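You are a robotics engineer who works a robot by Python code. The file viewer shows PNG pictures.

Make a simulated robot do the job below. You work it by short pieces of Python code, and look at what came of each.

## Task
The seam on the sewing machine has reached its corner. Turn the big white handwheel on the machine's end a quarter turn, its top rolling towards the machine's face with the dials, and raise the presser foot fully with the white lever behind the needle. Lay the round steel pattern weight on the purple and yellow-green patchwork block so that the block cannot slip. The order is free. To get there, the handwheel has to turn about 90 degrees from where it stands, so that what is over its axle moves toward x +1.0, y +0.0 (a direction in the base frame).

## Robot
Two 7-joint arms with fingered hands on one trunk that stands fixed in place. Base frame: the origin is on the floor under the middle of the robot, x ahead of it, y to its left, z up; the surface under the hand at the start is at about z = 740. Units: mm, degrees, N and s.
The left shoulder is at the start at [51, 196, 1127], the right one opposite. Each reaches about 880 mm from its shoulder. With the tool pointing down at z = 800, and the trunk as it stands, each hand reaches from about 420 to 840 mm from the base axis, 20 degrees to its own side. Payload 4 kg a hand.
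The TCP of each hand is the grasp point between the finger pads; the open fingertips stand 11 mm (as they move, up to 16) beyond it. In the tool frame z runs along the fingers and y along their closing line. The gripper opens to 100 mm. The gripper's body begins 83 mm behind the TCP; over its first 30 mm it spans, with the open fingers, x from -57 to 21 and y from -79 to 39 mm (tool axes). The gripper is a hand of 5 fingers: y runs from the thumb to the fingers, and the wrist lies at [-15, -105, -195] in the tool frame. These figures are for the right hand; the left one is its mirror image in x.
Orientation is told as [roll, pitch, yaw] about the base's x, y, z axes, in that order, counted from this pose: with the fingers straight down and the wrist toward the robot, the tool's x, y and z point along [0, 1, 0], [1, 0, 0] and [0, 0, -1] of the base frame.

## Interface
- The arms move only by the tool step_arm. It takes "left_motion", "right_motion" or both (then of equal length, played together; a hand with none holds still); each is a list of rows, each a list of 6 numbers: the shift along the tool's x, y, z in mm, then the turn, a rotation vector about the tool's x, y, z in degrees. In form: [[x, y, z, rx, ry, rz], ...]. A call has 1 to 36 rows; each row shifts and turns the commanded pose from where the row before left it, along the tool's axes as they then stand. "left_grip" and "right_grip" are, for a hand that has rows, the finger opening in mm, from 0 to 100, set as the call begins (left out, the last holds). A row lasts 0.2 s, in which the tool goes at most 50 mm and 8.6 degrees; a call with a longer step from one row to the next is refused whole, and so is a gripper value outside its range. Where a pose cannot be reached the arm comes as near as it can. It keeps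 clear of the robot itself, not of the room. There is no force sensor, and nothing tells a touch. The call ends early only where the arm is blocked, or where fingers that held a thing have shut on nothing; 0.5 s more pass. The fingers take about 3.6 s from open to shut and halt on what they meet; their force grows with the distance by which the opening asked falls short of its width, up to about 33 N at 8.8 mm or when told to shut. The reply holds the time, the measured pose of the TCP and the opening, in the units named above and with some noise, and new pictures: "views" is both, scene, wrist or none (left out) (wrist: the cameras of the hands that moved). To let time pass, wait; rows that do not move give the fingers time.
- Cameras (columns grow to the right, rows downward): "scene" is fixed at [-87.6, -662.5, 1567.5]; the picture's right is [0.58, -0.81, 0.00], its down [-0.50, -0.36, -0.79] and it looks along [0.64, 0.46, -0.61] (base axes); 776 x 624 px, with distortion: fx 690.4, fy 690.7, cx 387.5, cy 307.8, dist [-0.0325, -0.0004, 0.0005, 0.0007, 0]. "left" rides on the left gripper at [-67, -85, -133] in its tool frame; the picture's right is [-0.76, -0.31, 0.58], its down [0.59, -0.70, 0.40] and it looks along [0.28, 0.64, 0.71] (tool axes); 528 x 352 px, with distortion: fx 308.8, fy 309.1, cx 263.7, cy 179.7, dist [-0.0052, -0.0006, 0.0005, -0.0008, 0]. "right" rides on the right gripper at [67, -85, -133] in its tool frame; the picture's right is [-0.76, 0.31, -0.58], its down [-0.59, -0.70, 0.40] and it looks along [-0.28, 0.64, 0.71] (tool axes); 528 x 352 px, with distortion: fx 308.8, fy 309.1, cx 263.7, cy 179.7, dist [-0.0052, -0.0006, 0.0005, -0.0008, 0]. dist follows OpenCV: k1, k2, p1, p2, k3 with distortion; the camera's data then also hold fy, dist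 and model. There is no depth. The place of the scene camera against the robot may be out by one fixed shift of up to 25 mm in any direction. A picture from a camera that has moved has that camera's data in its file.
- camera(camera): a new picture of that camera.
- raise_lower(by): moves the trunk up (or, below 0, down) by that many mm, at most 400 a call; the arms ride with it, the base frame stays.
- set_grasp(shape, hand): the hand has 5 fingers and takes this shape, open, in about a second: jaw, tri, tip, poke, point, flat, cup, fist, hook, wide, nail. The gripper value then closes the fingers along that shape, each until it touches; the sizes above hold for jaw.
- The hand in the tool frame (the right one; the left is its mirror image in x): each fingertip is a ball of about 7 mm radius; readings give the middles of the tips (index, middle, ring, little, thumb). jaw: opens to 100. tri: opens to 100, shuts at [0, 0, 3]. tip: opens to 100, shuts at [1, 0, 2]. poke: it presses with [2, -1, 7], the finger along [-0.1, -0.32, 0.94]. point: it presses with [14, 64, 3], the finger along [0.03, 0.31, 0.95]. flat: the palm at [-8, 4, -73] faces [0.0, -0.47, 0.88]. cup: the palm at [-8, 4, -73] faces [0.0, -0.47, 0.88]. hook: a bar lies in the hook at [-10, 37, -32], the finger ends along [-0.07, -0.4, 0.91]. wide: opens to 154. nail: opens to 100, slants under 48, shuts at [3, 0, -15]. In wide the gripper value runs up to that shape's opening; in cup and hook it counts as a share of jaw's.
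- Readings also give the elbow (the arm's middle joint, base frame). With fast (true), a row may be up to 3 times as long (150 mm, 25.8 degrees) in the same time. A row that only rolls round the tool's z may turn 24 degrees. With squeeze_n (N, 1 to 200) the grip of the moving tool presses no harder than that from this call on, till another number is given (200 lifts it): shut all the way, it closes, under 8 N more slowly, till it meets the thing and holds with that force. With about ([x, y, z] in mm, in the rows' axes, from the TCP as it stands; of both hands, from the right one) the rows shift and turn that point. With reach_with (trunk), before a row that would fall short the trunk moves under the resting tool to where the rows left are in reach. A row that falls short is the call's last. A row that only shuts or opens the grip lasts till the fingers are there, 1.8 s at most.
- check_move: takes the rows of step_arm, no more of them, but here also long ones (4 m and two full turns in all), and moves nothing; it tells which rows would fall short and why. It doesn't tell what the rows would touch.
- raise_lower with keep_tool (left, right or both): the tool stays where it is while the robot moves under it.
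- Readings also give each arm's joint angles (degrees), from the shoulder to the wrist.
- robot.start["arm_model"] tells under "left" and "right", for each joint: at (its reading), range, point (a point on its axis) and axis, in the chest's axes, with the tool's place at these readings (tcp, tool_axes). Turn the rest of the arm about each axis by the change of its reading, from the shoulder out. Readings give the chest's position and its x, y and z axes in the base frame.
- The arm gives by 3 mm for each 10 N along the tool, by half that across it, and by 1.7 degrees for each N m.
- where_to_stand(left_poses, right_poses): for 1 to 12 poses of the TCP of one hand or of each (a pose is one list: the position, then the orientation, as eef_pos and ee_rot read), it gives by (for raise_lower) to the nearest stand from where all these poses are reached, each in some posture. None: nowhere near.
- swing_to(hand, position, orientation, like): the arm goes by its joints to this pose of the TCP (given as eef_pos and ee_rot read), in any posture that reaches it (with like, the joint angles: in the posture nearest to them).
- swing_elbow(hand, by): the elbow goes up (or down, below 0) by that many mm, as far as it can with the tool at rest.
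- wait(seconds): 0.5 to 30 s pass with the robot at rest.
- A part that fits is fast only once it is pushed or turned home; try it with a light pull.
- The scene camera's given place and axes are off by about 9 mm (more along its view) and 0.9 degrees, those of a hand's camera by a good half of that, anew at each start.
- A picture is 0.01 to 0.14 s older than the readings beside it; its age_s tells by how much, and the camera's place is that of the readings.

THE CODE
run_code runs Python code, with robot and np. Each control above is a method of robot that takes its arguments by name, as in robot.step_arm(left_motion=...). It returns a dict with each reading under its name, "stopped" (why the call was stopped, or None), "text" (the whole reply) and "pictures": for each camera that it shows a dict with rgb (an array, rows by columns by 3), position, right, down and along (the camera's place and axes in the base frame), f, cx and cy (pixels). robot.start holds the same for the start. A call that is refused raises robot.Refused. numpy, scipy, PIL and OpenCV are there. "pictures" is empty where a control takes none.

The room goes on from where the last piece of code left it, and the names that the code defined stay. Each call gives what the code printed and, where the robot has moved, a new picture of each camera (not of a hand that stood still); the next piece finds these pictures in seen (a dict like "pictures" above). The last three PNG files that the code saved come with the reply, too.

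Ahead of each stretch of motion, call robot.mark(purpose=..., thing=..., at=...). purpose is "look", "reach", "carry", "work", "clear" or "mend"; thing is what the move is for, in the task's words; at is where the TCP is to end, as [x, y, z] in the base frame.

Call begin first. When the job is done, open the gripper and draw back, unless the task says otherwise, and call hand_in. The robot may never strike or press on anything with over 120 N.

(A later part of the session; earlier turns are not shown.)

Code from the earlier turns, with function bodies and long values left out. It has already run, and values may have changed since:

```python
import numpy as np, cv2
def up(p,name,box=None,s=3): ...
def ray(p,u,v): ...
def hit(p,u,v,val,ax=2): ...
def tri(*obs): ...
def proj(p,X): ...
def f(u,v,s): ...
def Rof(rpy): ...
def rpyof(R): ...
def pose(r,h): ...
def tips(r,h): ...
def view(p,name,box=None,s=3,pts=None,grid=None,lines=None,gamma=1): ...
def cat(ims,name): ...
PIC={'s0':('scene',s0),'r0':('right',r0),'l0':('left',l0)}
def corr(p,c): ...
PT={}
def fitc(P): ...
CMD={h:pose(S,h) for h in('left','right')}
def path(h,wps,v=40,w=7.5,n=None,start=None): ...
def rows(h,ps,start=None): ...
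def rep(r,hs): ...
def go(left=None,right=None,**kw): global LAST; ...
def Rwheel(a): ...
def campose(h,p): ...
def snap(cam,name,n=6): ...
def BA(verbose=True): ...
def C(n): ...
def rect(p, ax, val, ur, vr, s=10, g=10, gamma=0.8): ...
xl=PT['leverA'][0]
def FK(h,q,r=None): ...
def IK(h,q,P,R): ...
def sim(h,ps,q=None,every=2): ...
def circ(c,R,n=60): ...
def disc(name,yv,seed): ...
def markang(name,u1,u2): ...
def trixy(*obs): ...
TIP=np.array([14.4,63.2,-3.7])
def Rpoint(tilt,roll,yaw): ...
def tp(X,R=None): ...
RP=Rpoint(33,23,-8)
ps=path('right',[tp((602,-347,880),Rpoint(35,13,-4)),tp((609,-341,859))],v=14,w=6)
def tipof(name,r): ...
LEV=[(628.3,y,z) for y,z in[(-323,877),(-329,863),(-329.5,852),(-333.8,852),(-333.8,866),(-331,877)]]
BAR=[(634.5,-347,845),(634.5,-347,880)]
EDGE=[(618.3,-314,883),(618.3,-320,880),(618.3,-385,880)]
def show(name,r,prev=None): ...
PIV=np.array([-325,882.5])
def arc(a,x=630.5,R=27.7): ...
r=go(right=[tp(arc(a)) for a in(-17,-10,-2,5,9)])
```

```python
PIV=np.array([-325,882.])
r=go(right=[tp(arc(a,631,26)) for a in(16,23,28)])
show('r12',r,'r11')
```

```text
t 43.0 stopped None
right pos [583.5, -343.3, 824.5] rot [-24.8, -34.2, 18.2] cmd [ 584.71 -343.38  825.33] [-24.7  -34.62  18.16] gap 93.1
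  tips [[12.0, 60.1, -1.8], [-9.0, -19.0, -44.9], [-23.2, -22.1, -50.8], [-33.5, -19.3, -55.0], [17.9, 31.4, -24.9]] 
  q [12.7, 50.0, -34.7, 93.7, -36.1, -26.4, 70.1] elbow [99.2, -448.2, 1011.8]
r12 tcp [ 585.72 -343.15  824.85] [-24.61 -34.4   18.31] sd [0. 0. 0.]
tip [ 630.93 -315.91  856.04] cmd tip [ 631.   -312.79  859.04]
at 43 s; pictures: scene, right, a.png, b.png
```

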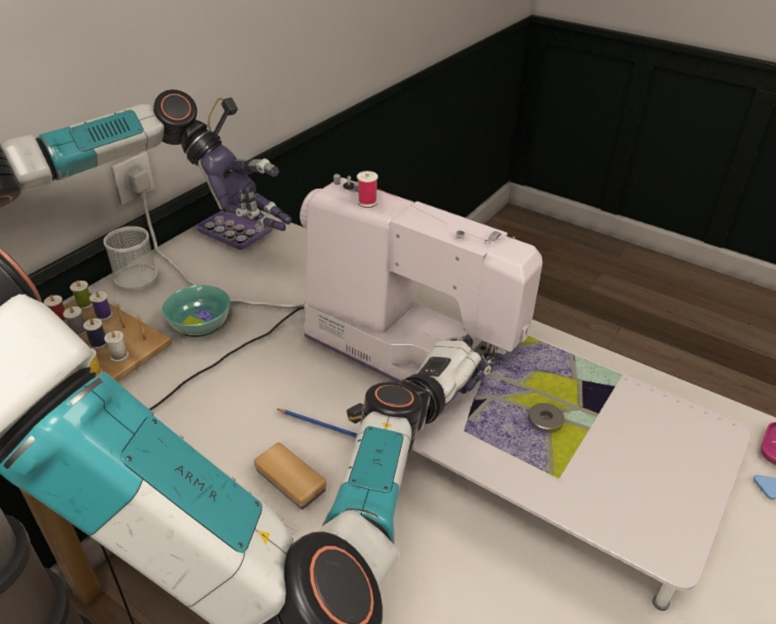

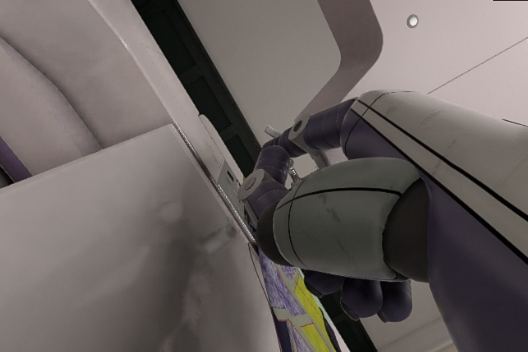

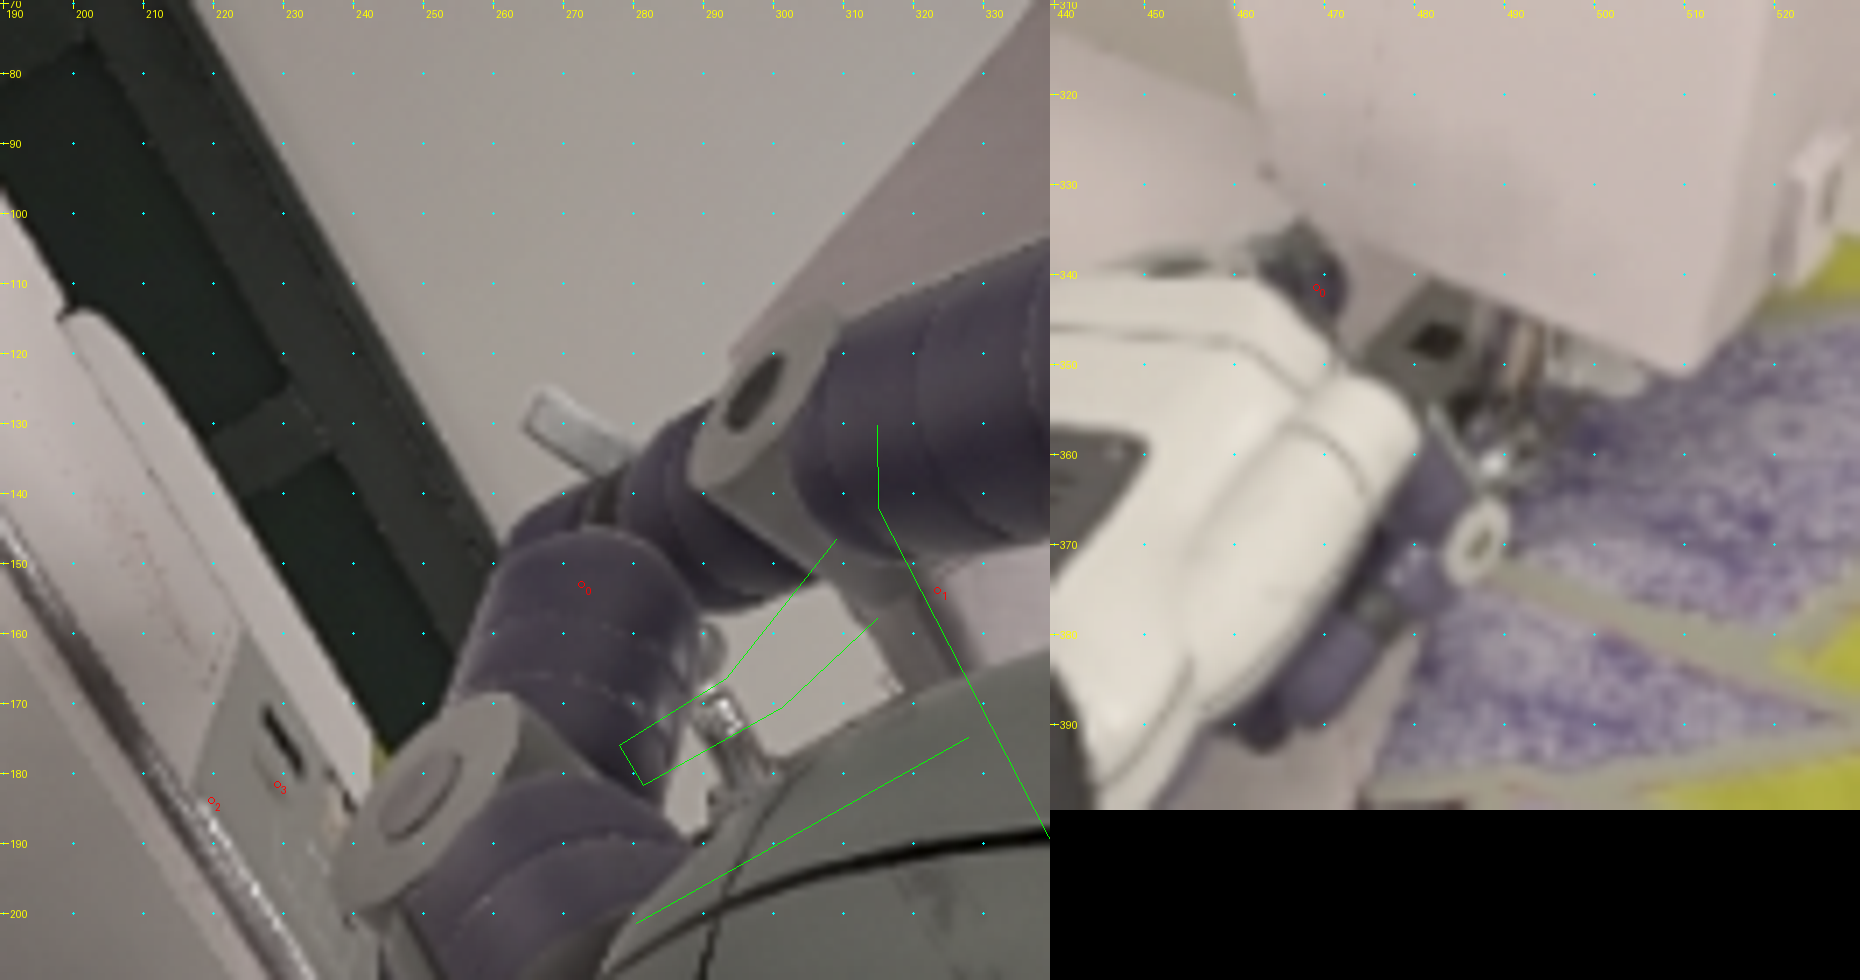

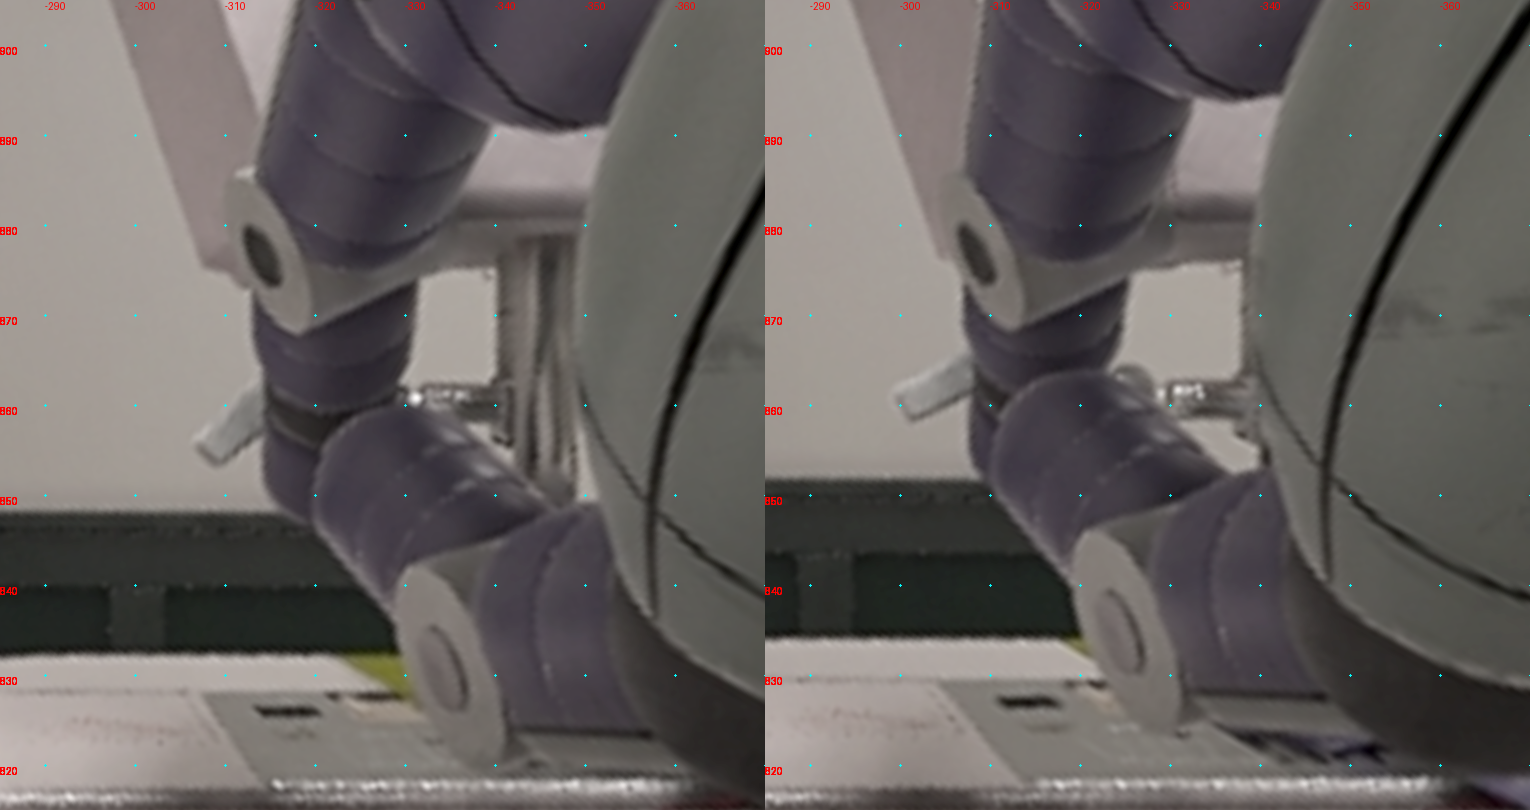

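```python
r=go(right=[tp(x) for x in[(631,-310,860.2),(631,-307,861.5)]])
show('r13',r,'r12')
```

```text
t 43.9 stopped None
right pos [583.0, -340.6, 824.9] rot [-24.5, -34.2, 17.8] cmd [ 584.71 -337.58  827.78] [-24.7  -34.62  18.16] gap 93.1
  tips [[12.8, 57.7, -2.0], [-9.0, -19.0, -44.9], [-23.2, -22.1, -50.8], [-33.5, -19.3, -55.0], [17.9, 31.4, -24.9]] 
  q [12.8, 50.0, -35.2, 94.6, -35.1, -27.8, 69.3] elbow [98.0, -447.6, 1014.4]
r13 tcp [ 583.93 -341.05  824.75] [-24.48 -34.22  17.78] sd [0. 0. 0.]
tip [ 627.42 -314.01  854.32] cmd tip [ 631.  -307.   861.5]
at 44 s; pictures: scene, right, a.png, b.png
```

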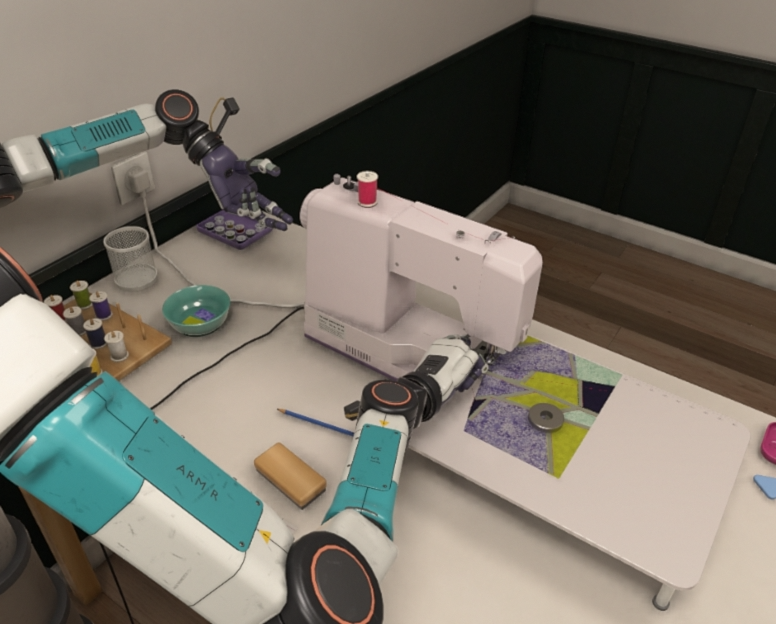

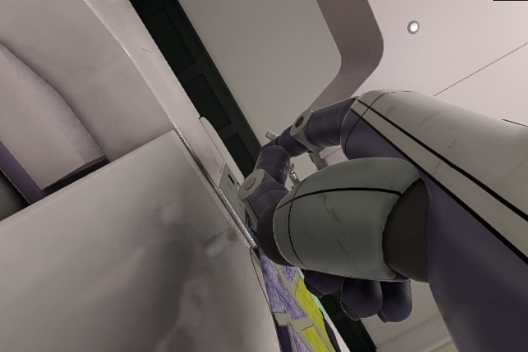

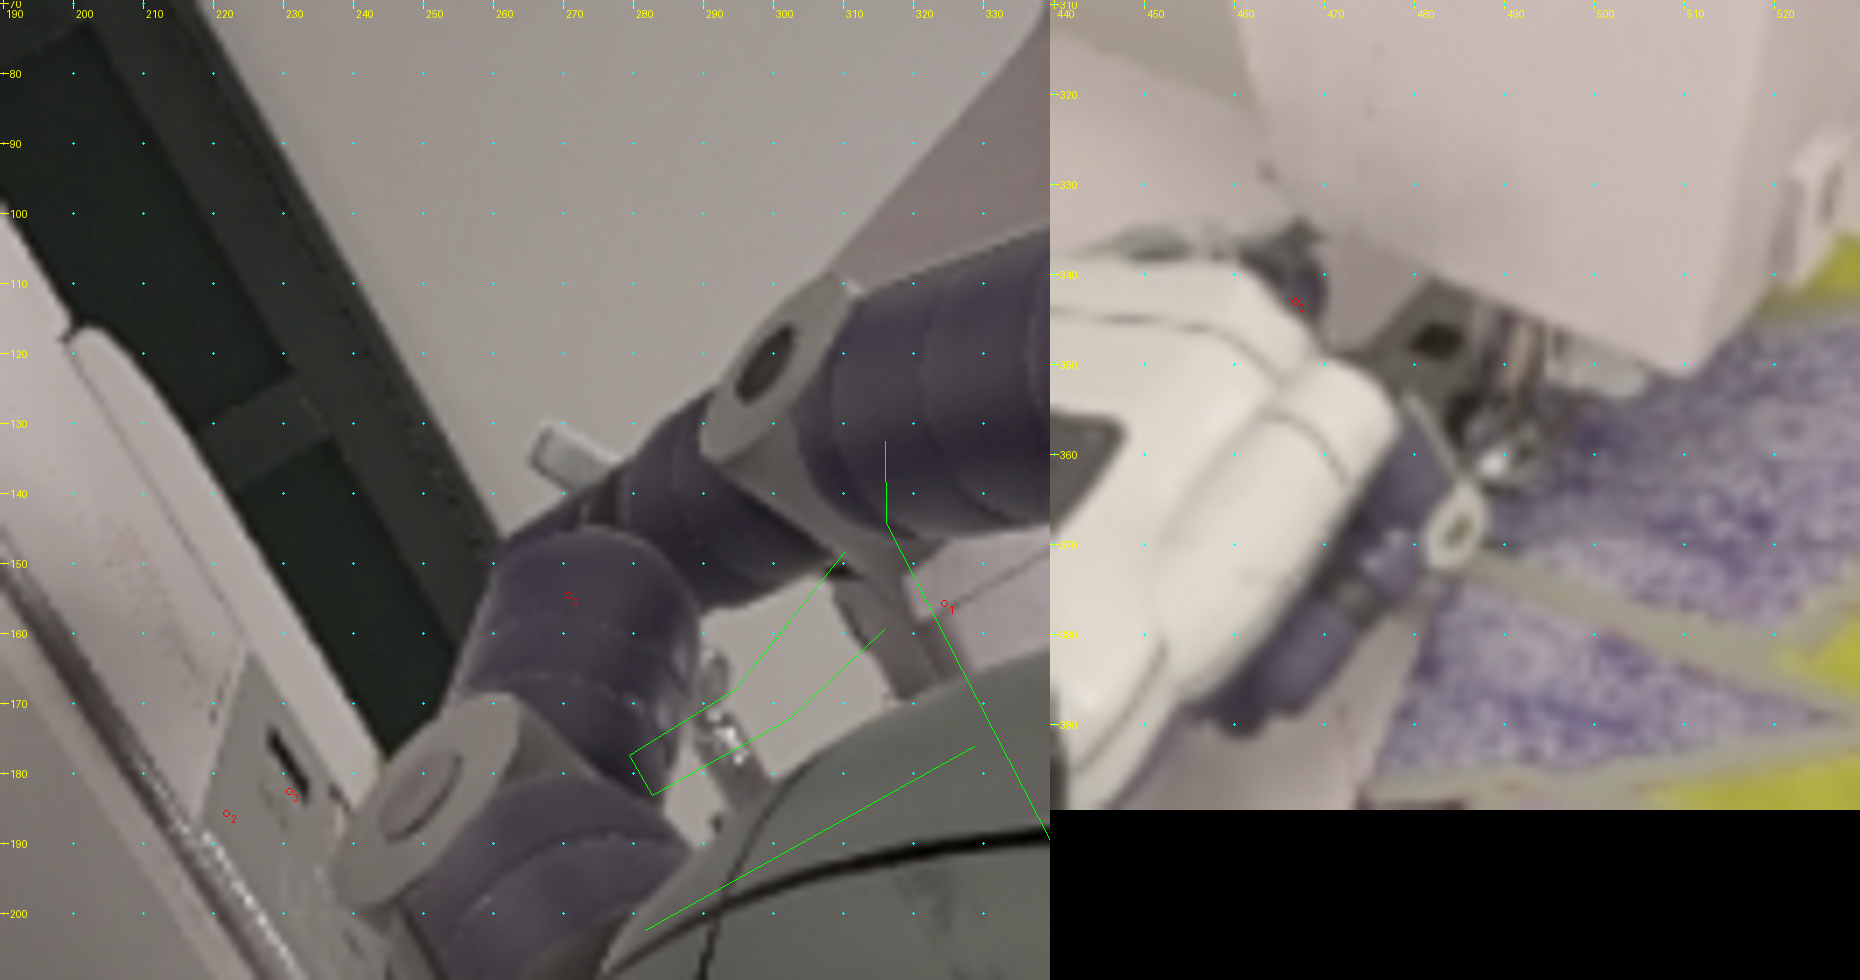

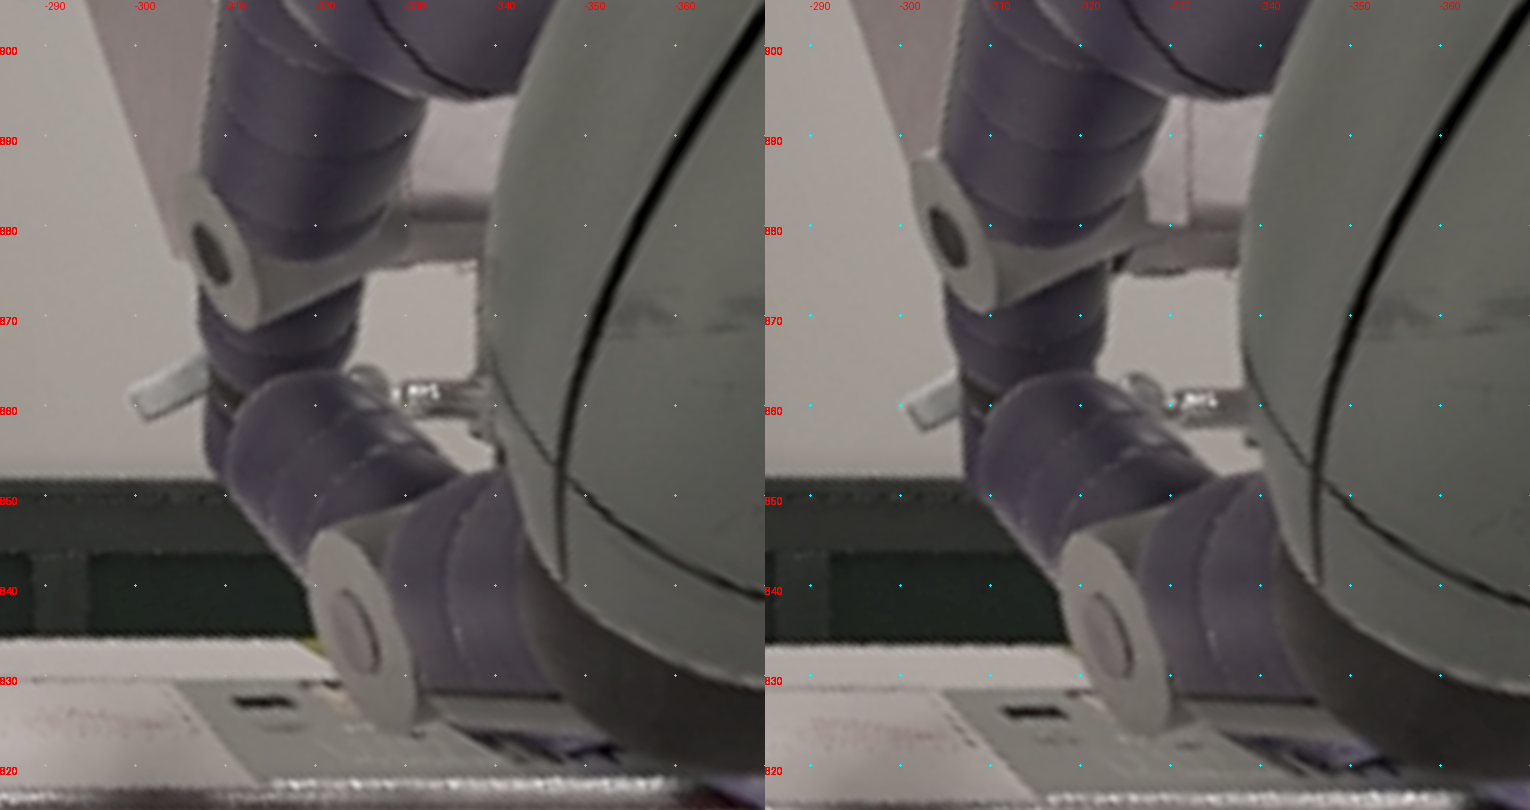

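```python
end=tp((555,-355,905))
robot.mark(purpose='clear',thing='white presser foot lever',at=[float(x) for x in end[0].round()])
r=go(right=[tp(x) for x in[(629.5,-311,857),(626,-315,853.5),(616,-318,854),(598,-325,862),(578,-338,880),(562,-350,897),(555,-355,905)]])
snap('right','r14',4);snap('scene','s14',4);snap('left','l5',3)
cat([rect(C(k),0,xl,(-285,-370),(905,815),9) for k in('r7','r14')],'b.png')
cat([view(C(k),None,(440,310,530,400),9,gamma=.7) for k in('s1','s14')],'a.png')
cat([view(C(k),None,(260,190,390,310),6,grid=10) for k in('l4','l5')],'c.png')
```

```text
t 45.8 stopped None
right pos [508.1, -385.4, 871.5] rot [-24.5, -34.4, 18.3] cmd [ 508.71 -385.58  871.28] [-24.7  -34.62  18.16] gap 0.1
  tips [[13.8, 62.7, -3.3], [-9.0, -19.0, -44.9], [-23.2, -22.1, -50.8], [-33.5, -19.3, -55.0], [17.9, 31.4, -24.9]] 
  q [-6.4, 65.6, -23.0, 110.1, -38.2, -30.0, 80.9] elbow [36.8, -503.4, 1082.3]
r14 tcp [ 507.73 -385.82  871.61] [-24.58 -34.55  18.33] sd [0. 0. 0.]
l5 tcp [640.89  63.63 976.12] [-88.7   82.23   1.35] sd [0. 0. 0.]
at 46 s; pictures: scene, right, b.png, a.png, c.png
```

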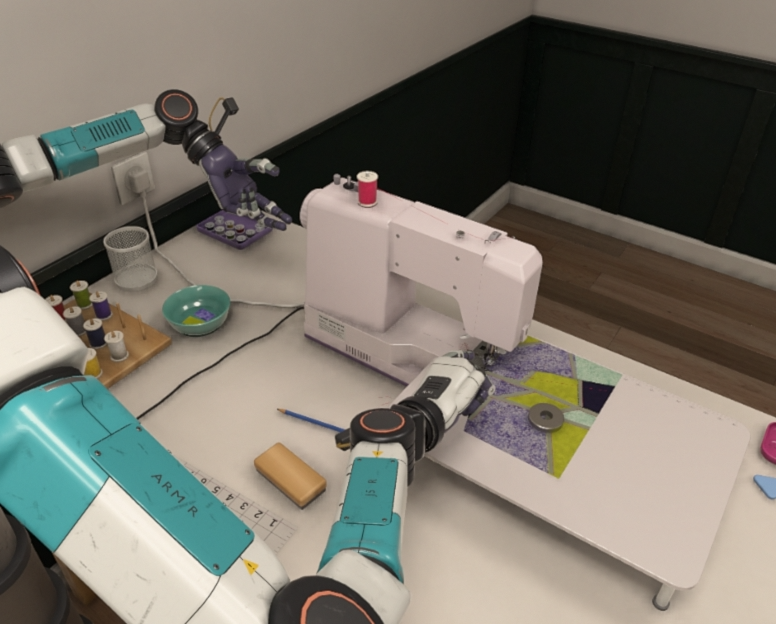

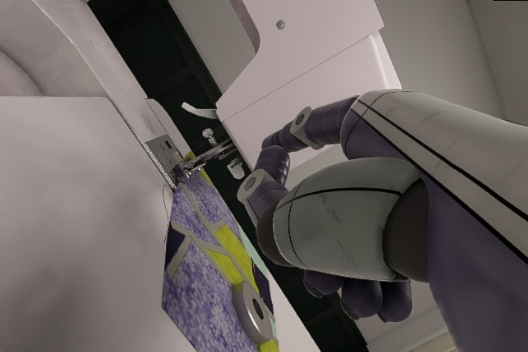

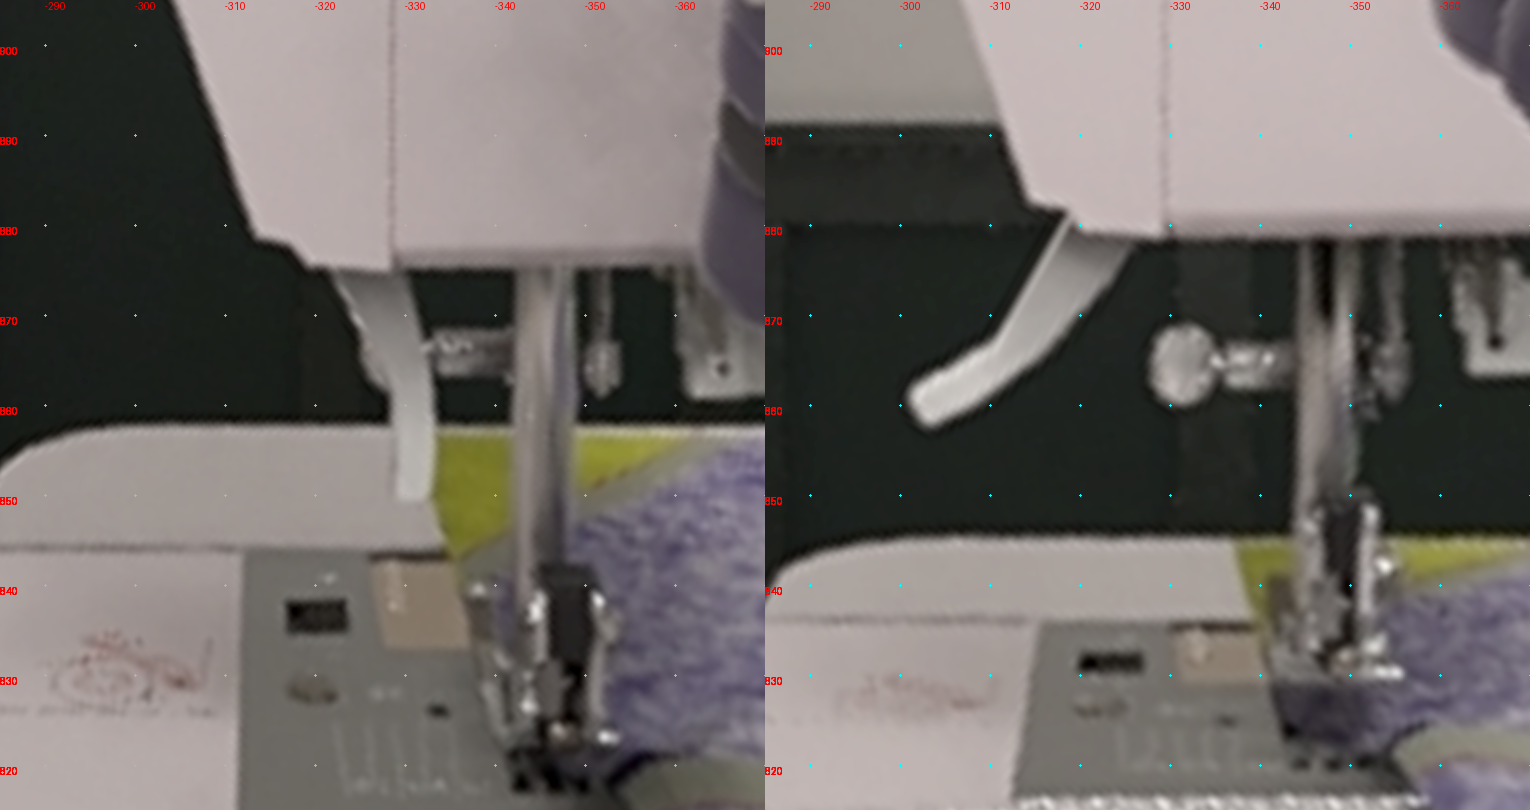

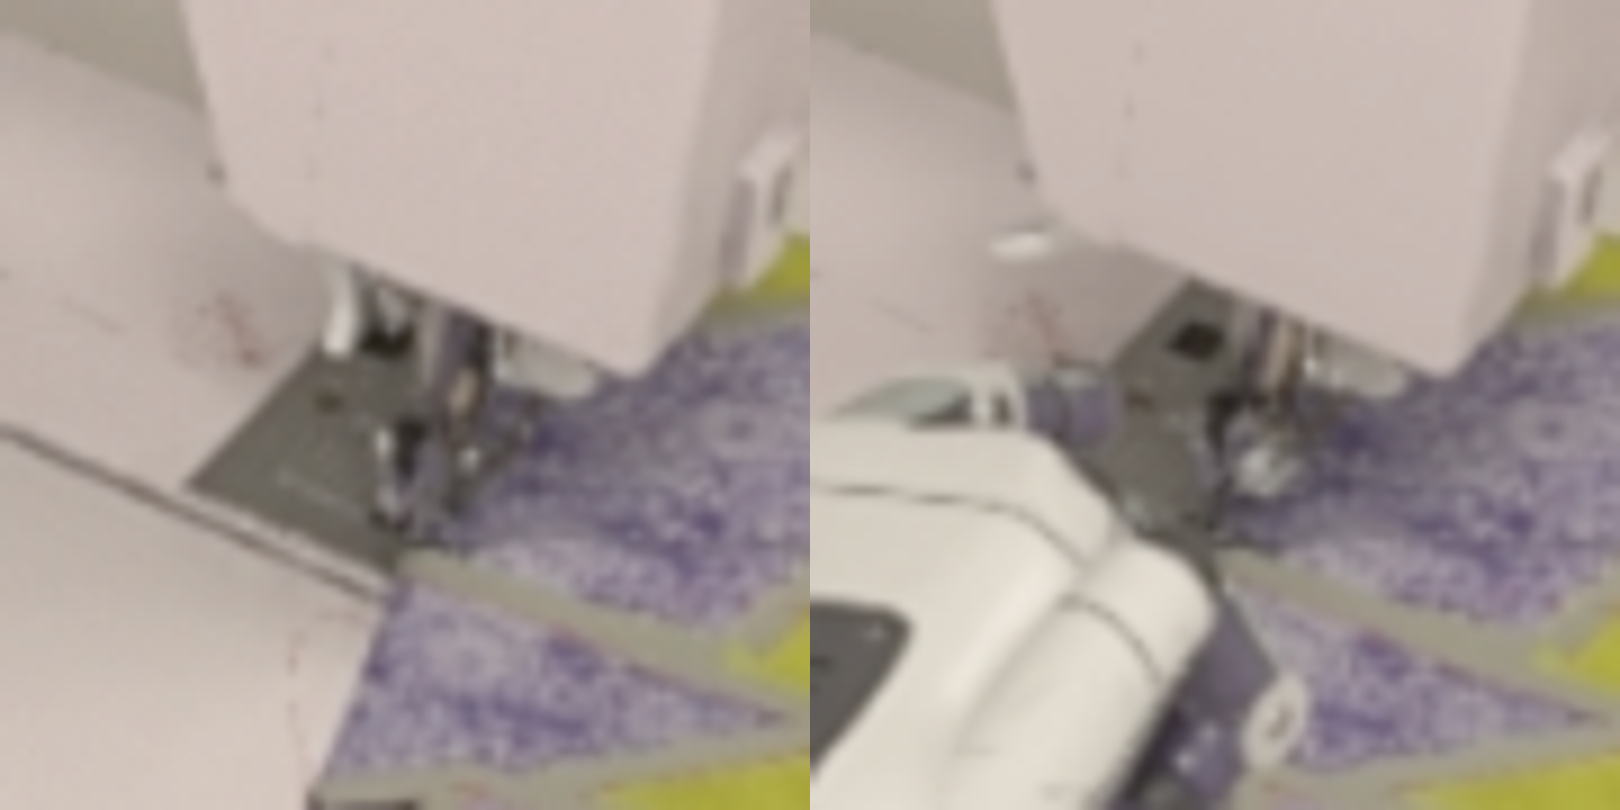

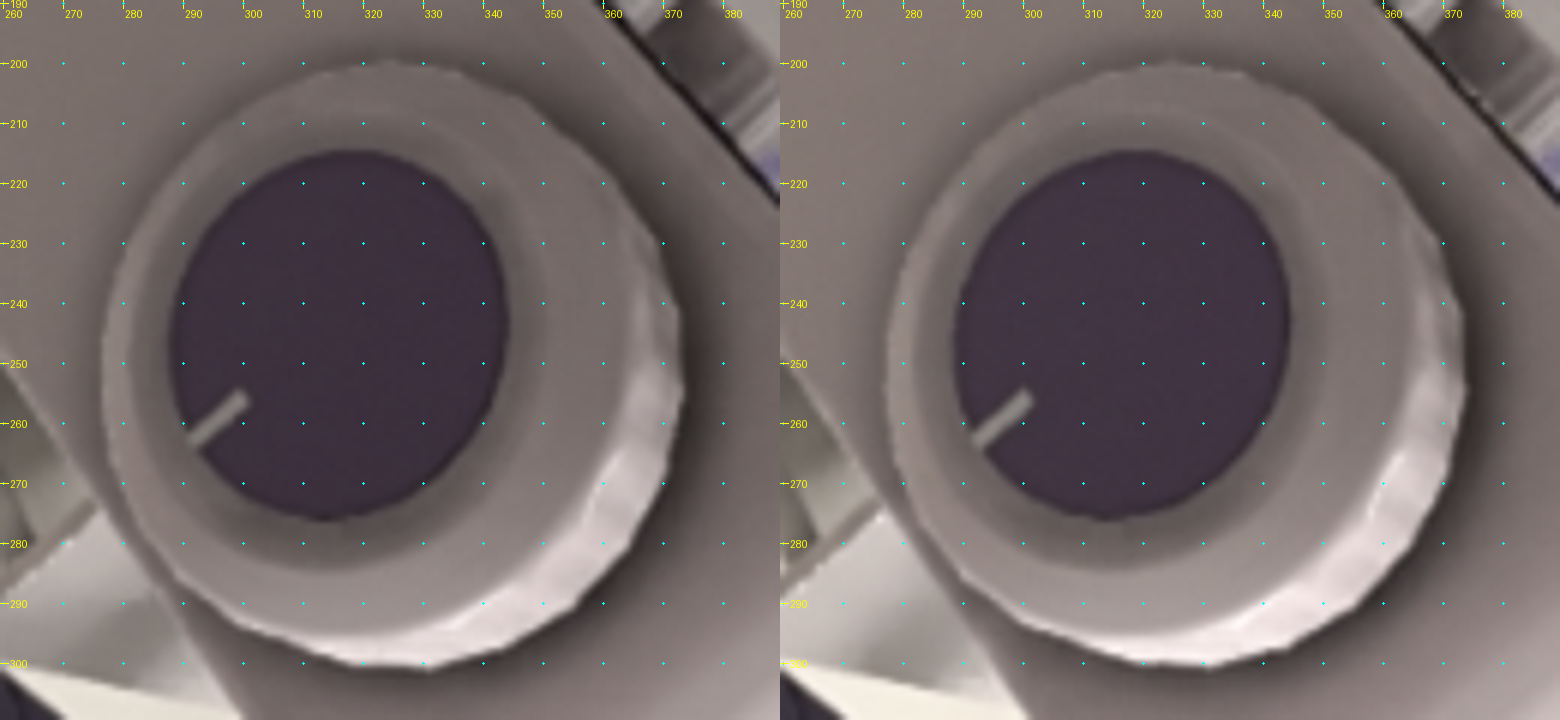

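```python
import time; time.sleep(3)
snap('right','r15',4);snap('scene','s15',4)
cat([rect(C(k),0,xl,(-285,-370),(905,815),8) for k in('r14','r15')],'b.png')
cat([rect(C(k),2,822,(-330,-680),(760,430),2,g=50) for k in('s0','s15')],'a.png')
print('weight',hit(C('s15'),545.7,414.5,831))
```

```text
r15 tcp [ 507.73 -385.82  871.61] [-24.58 -34.55  18.33] sd [0. 0. 0.]
weight [ 582.99 -468.23  831.  ]
at 46 s; pictures: b.png, a.png
```

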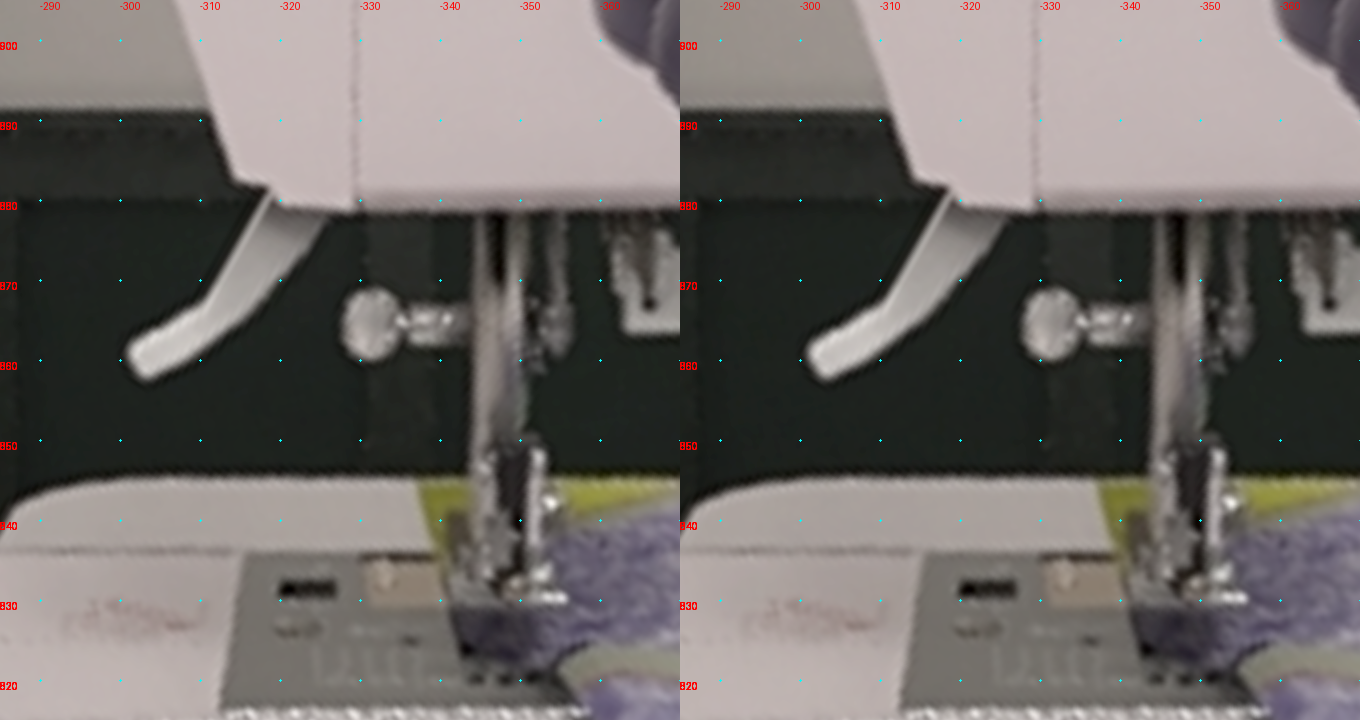

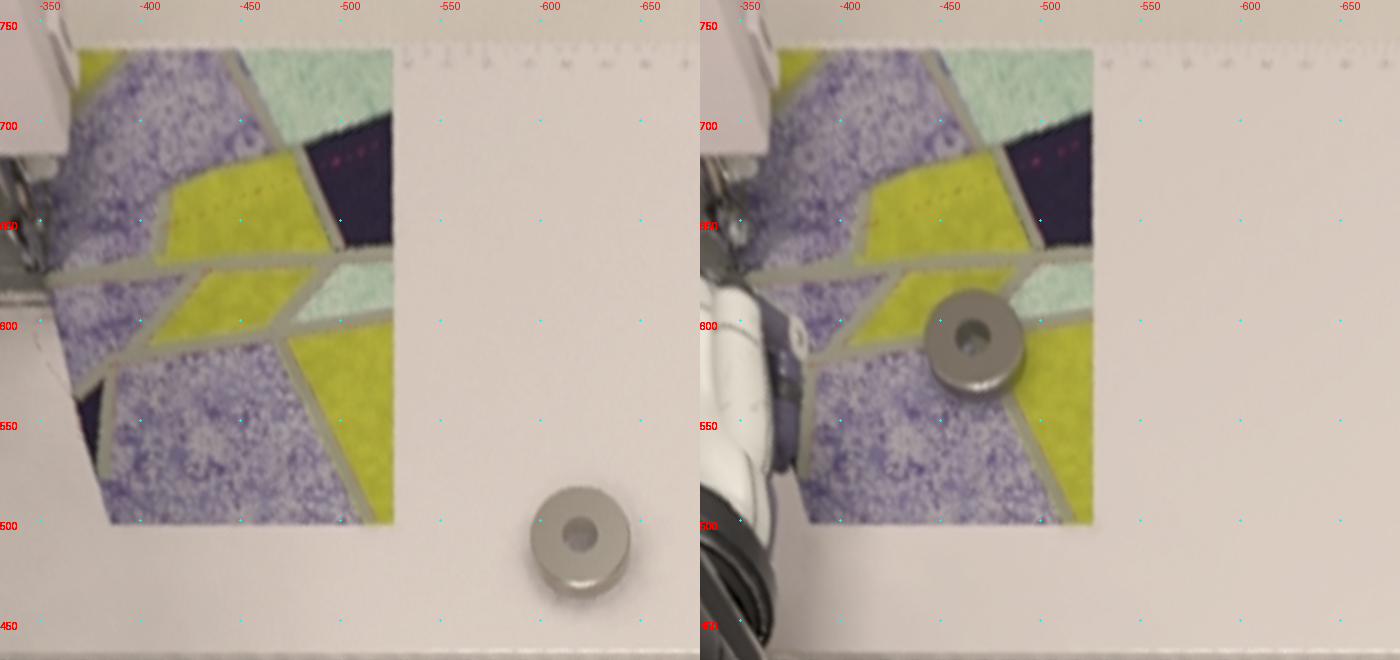

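Request:
hand_in()

```text
Handed in.
```

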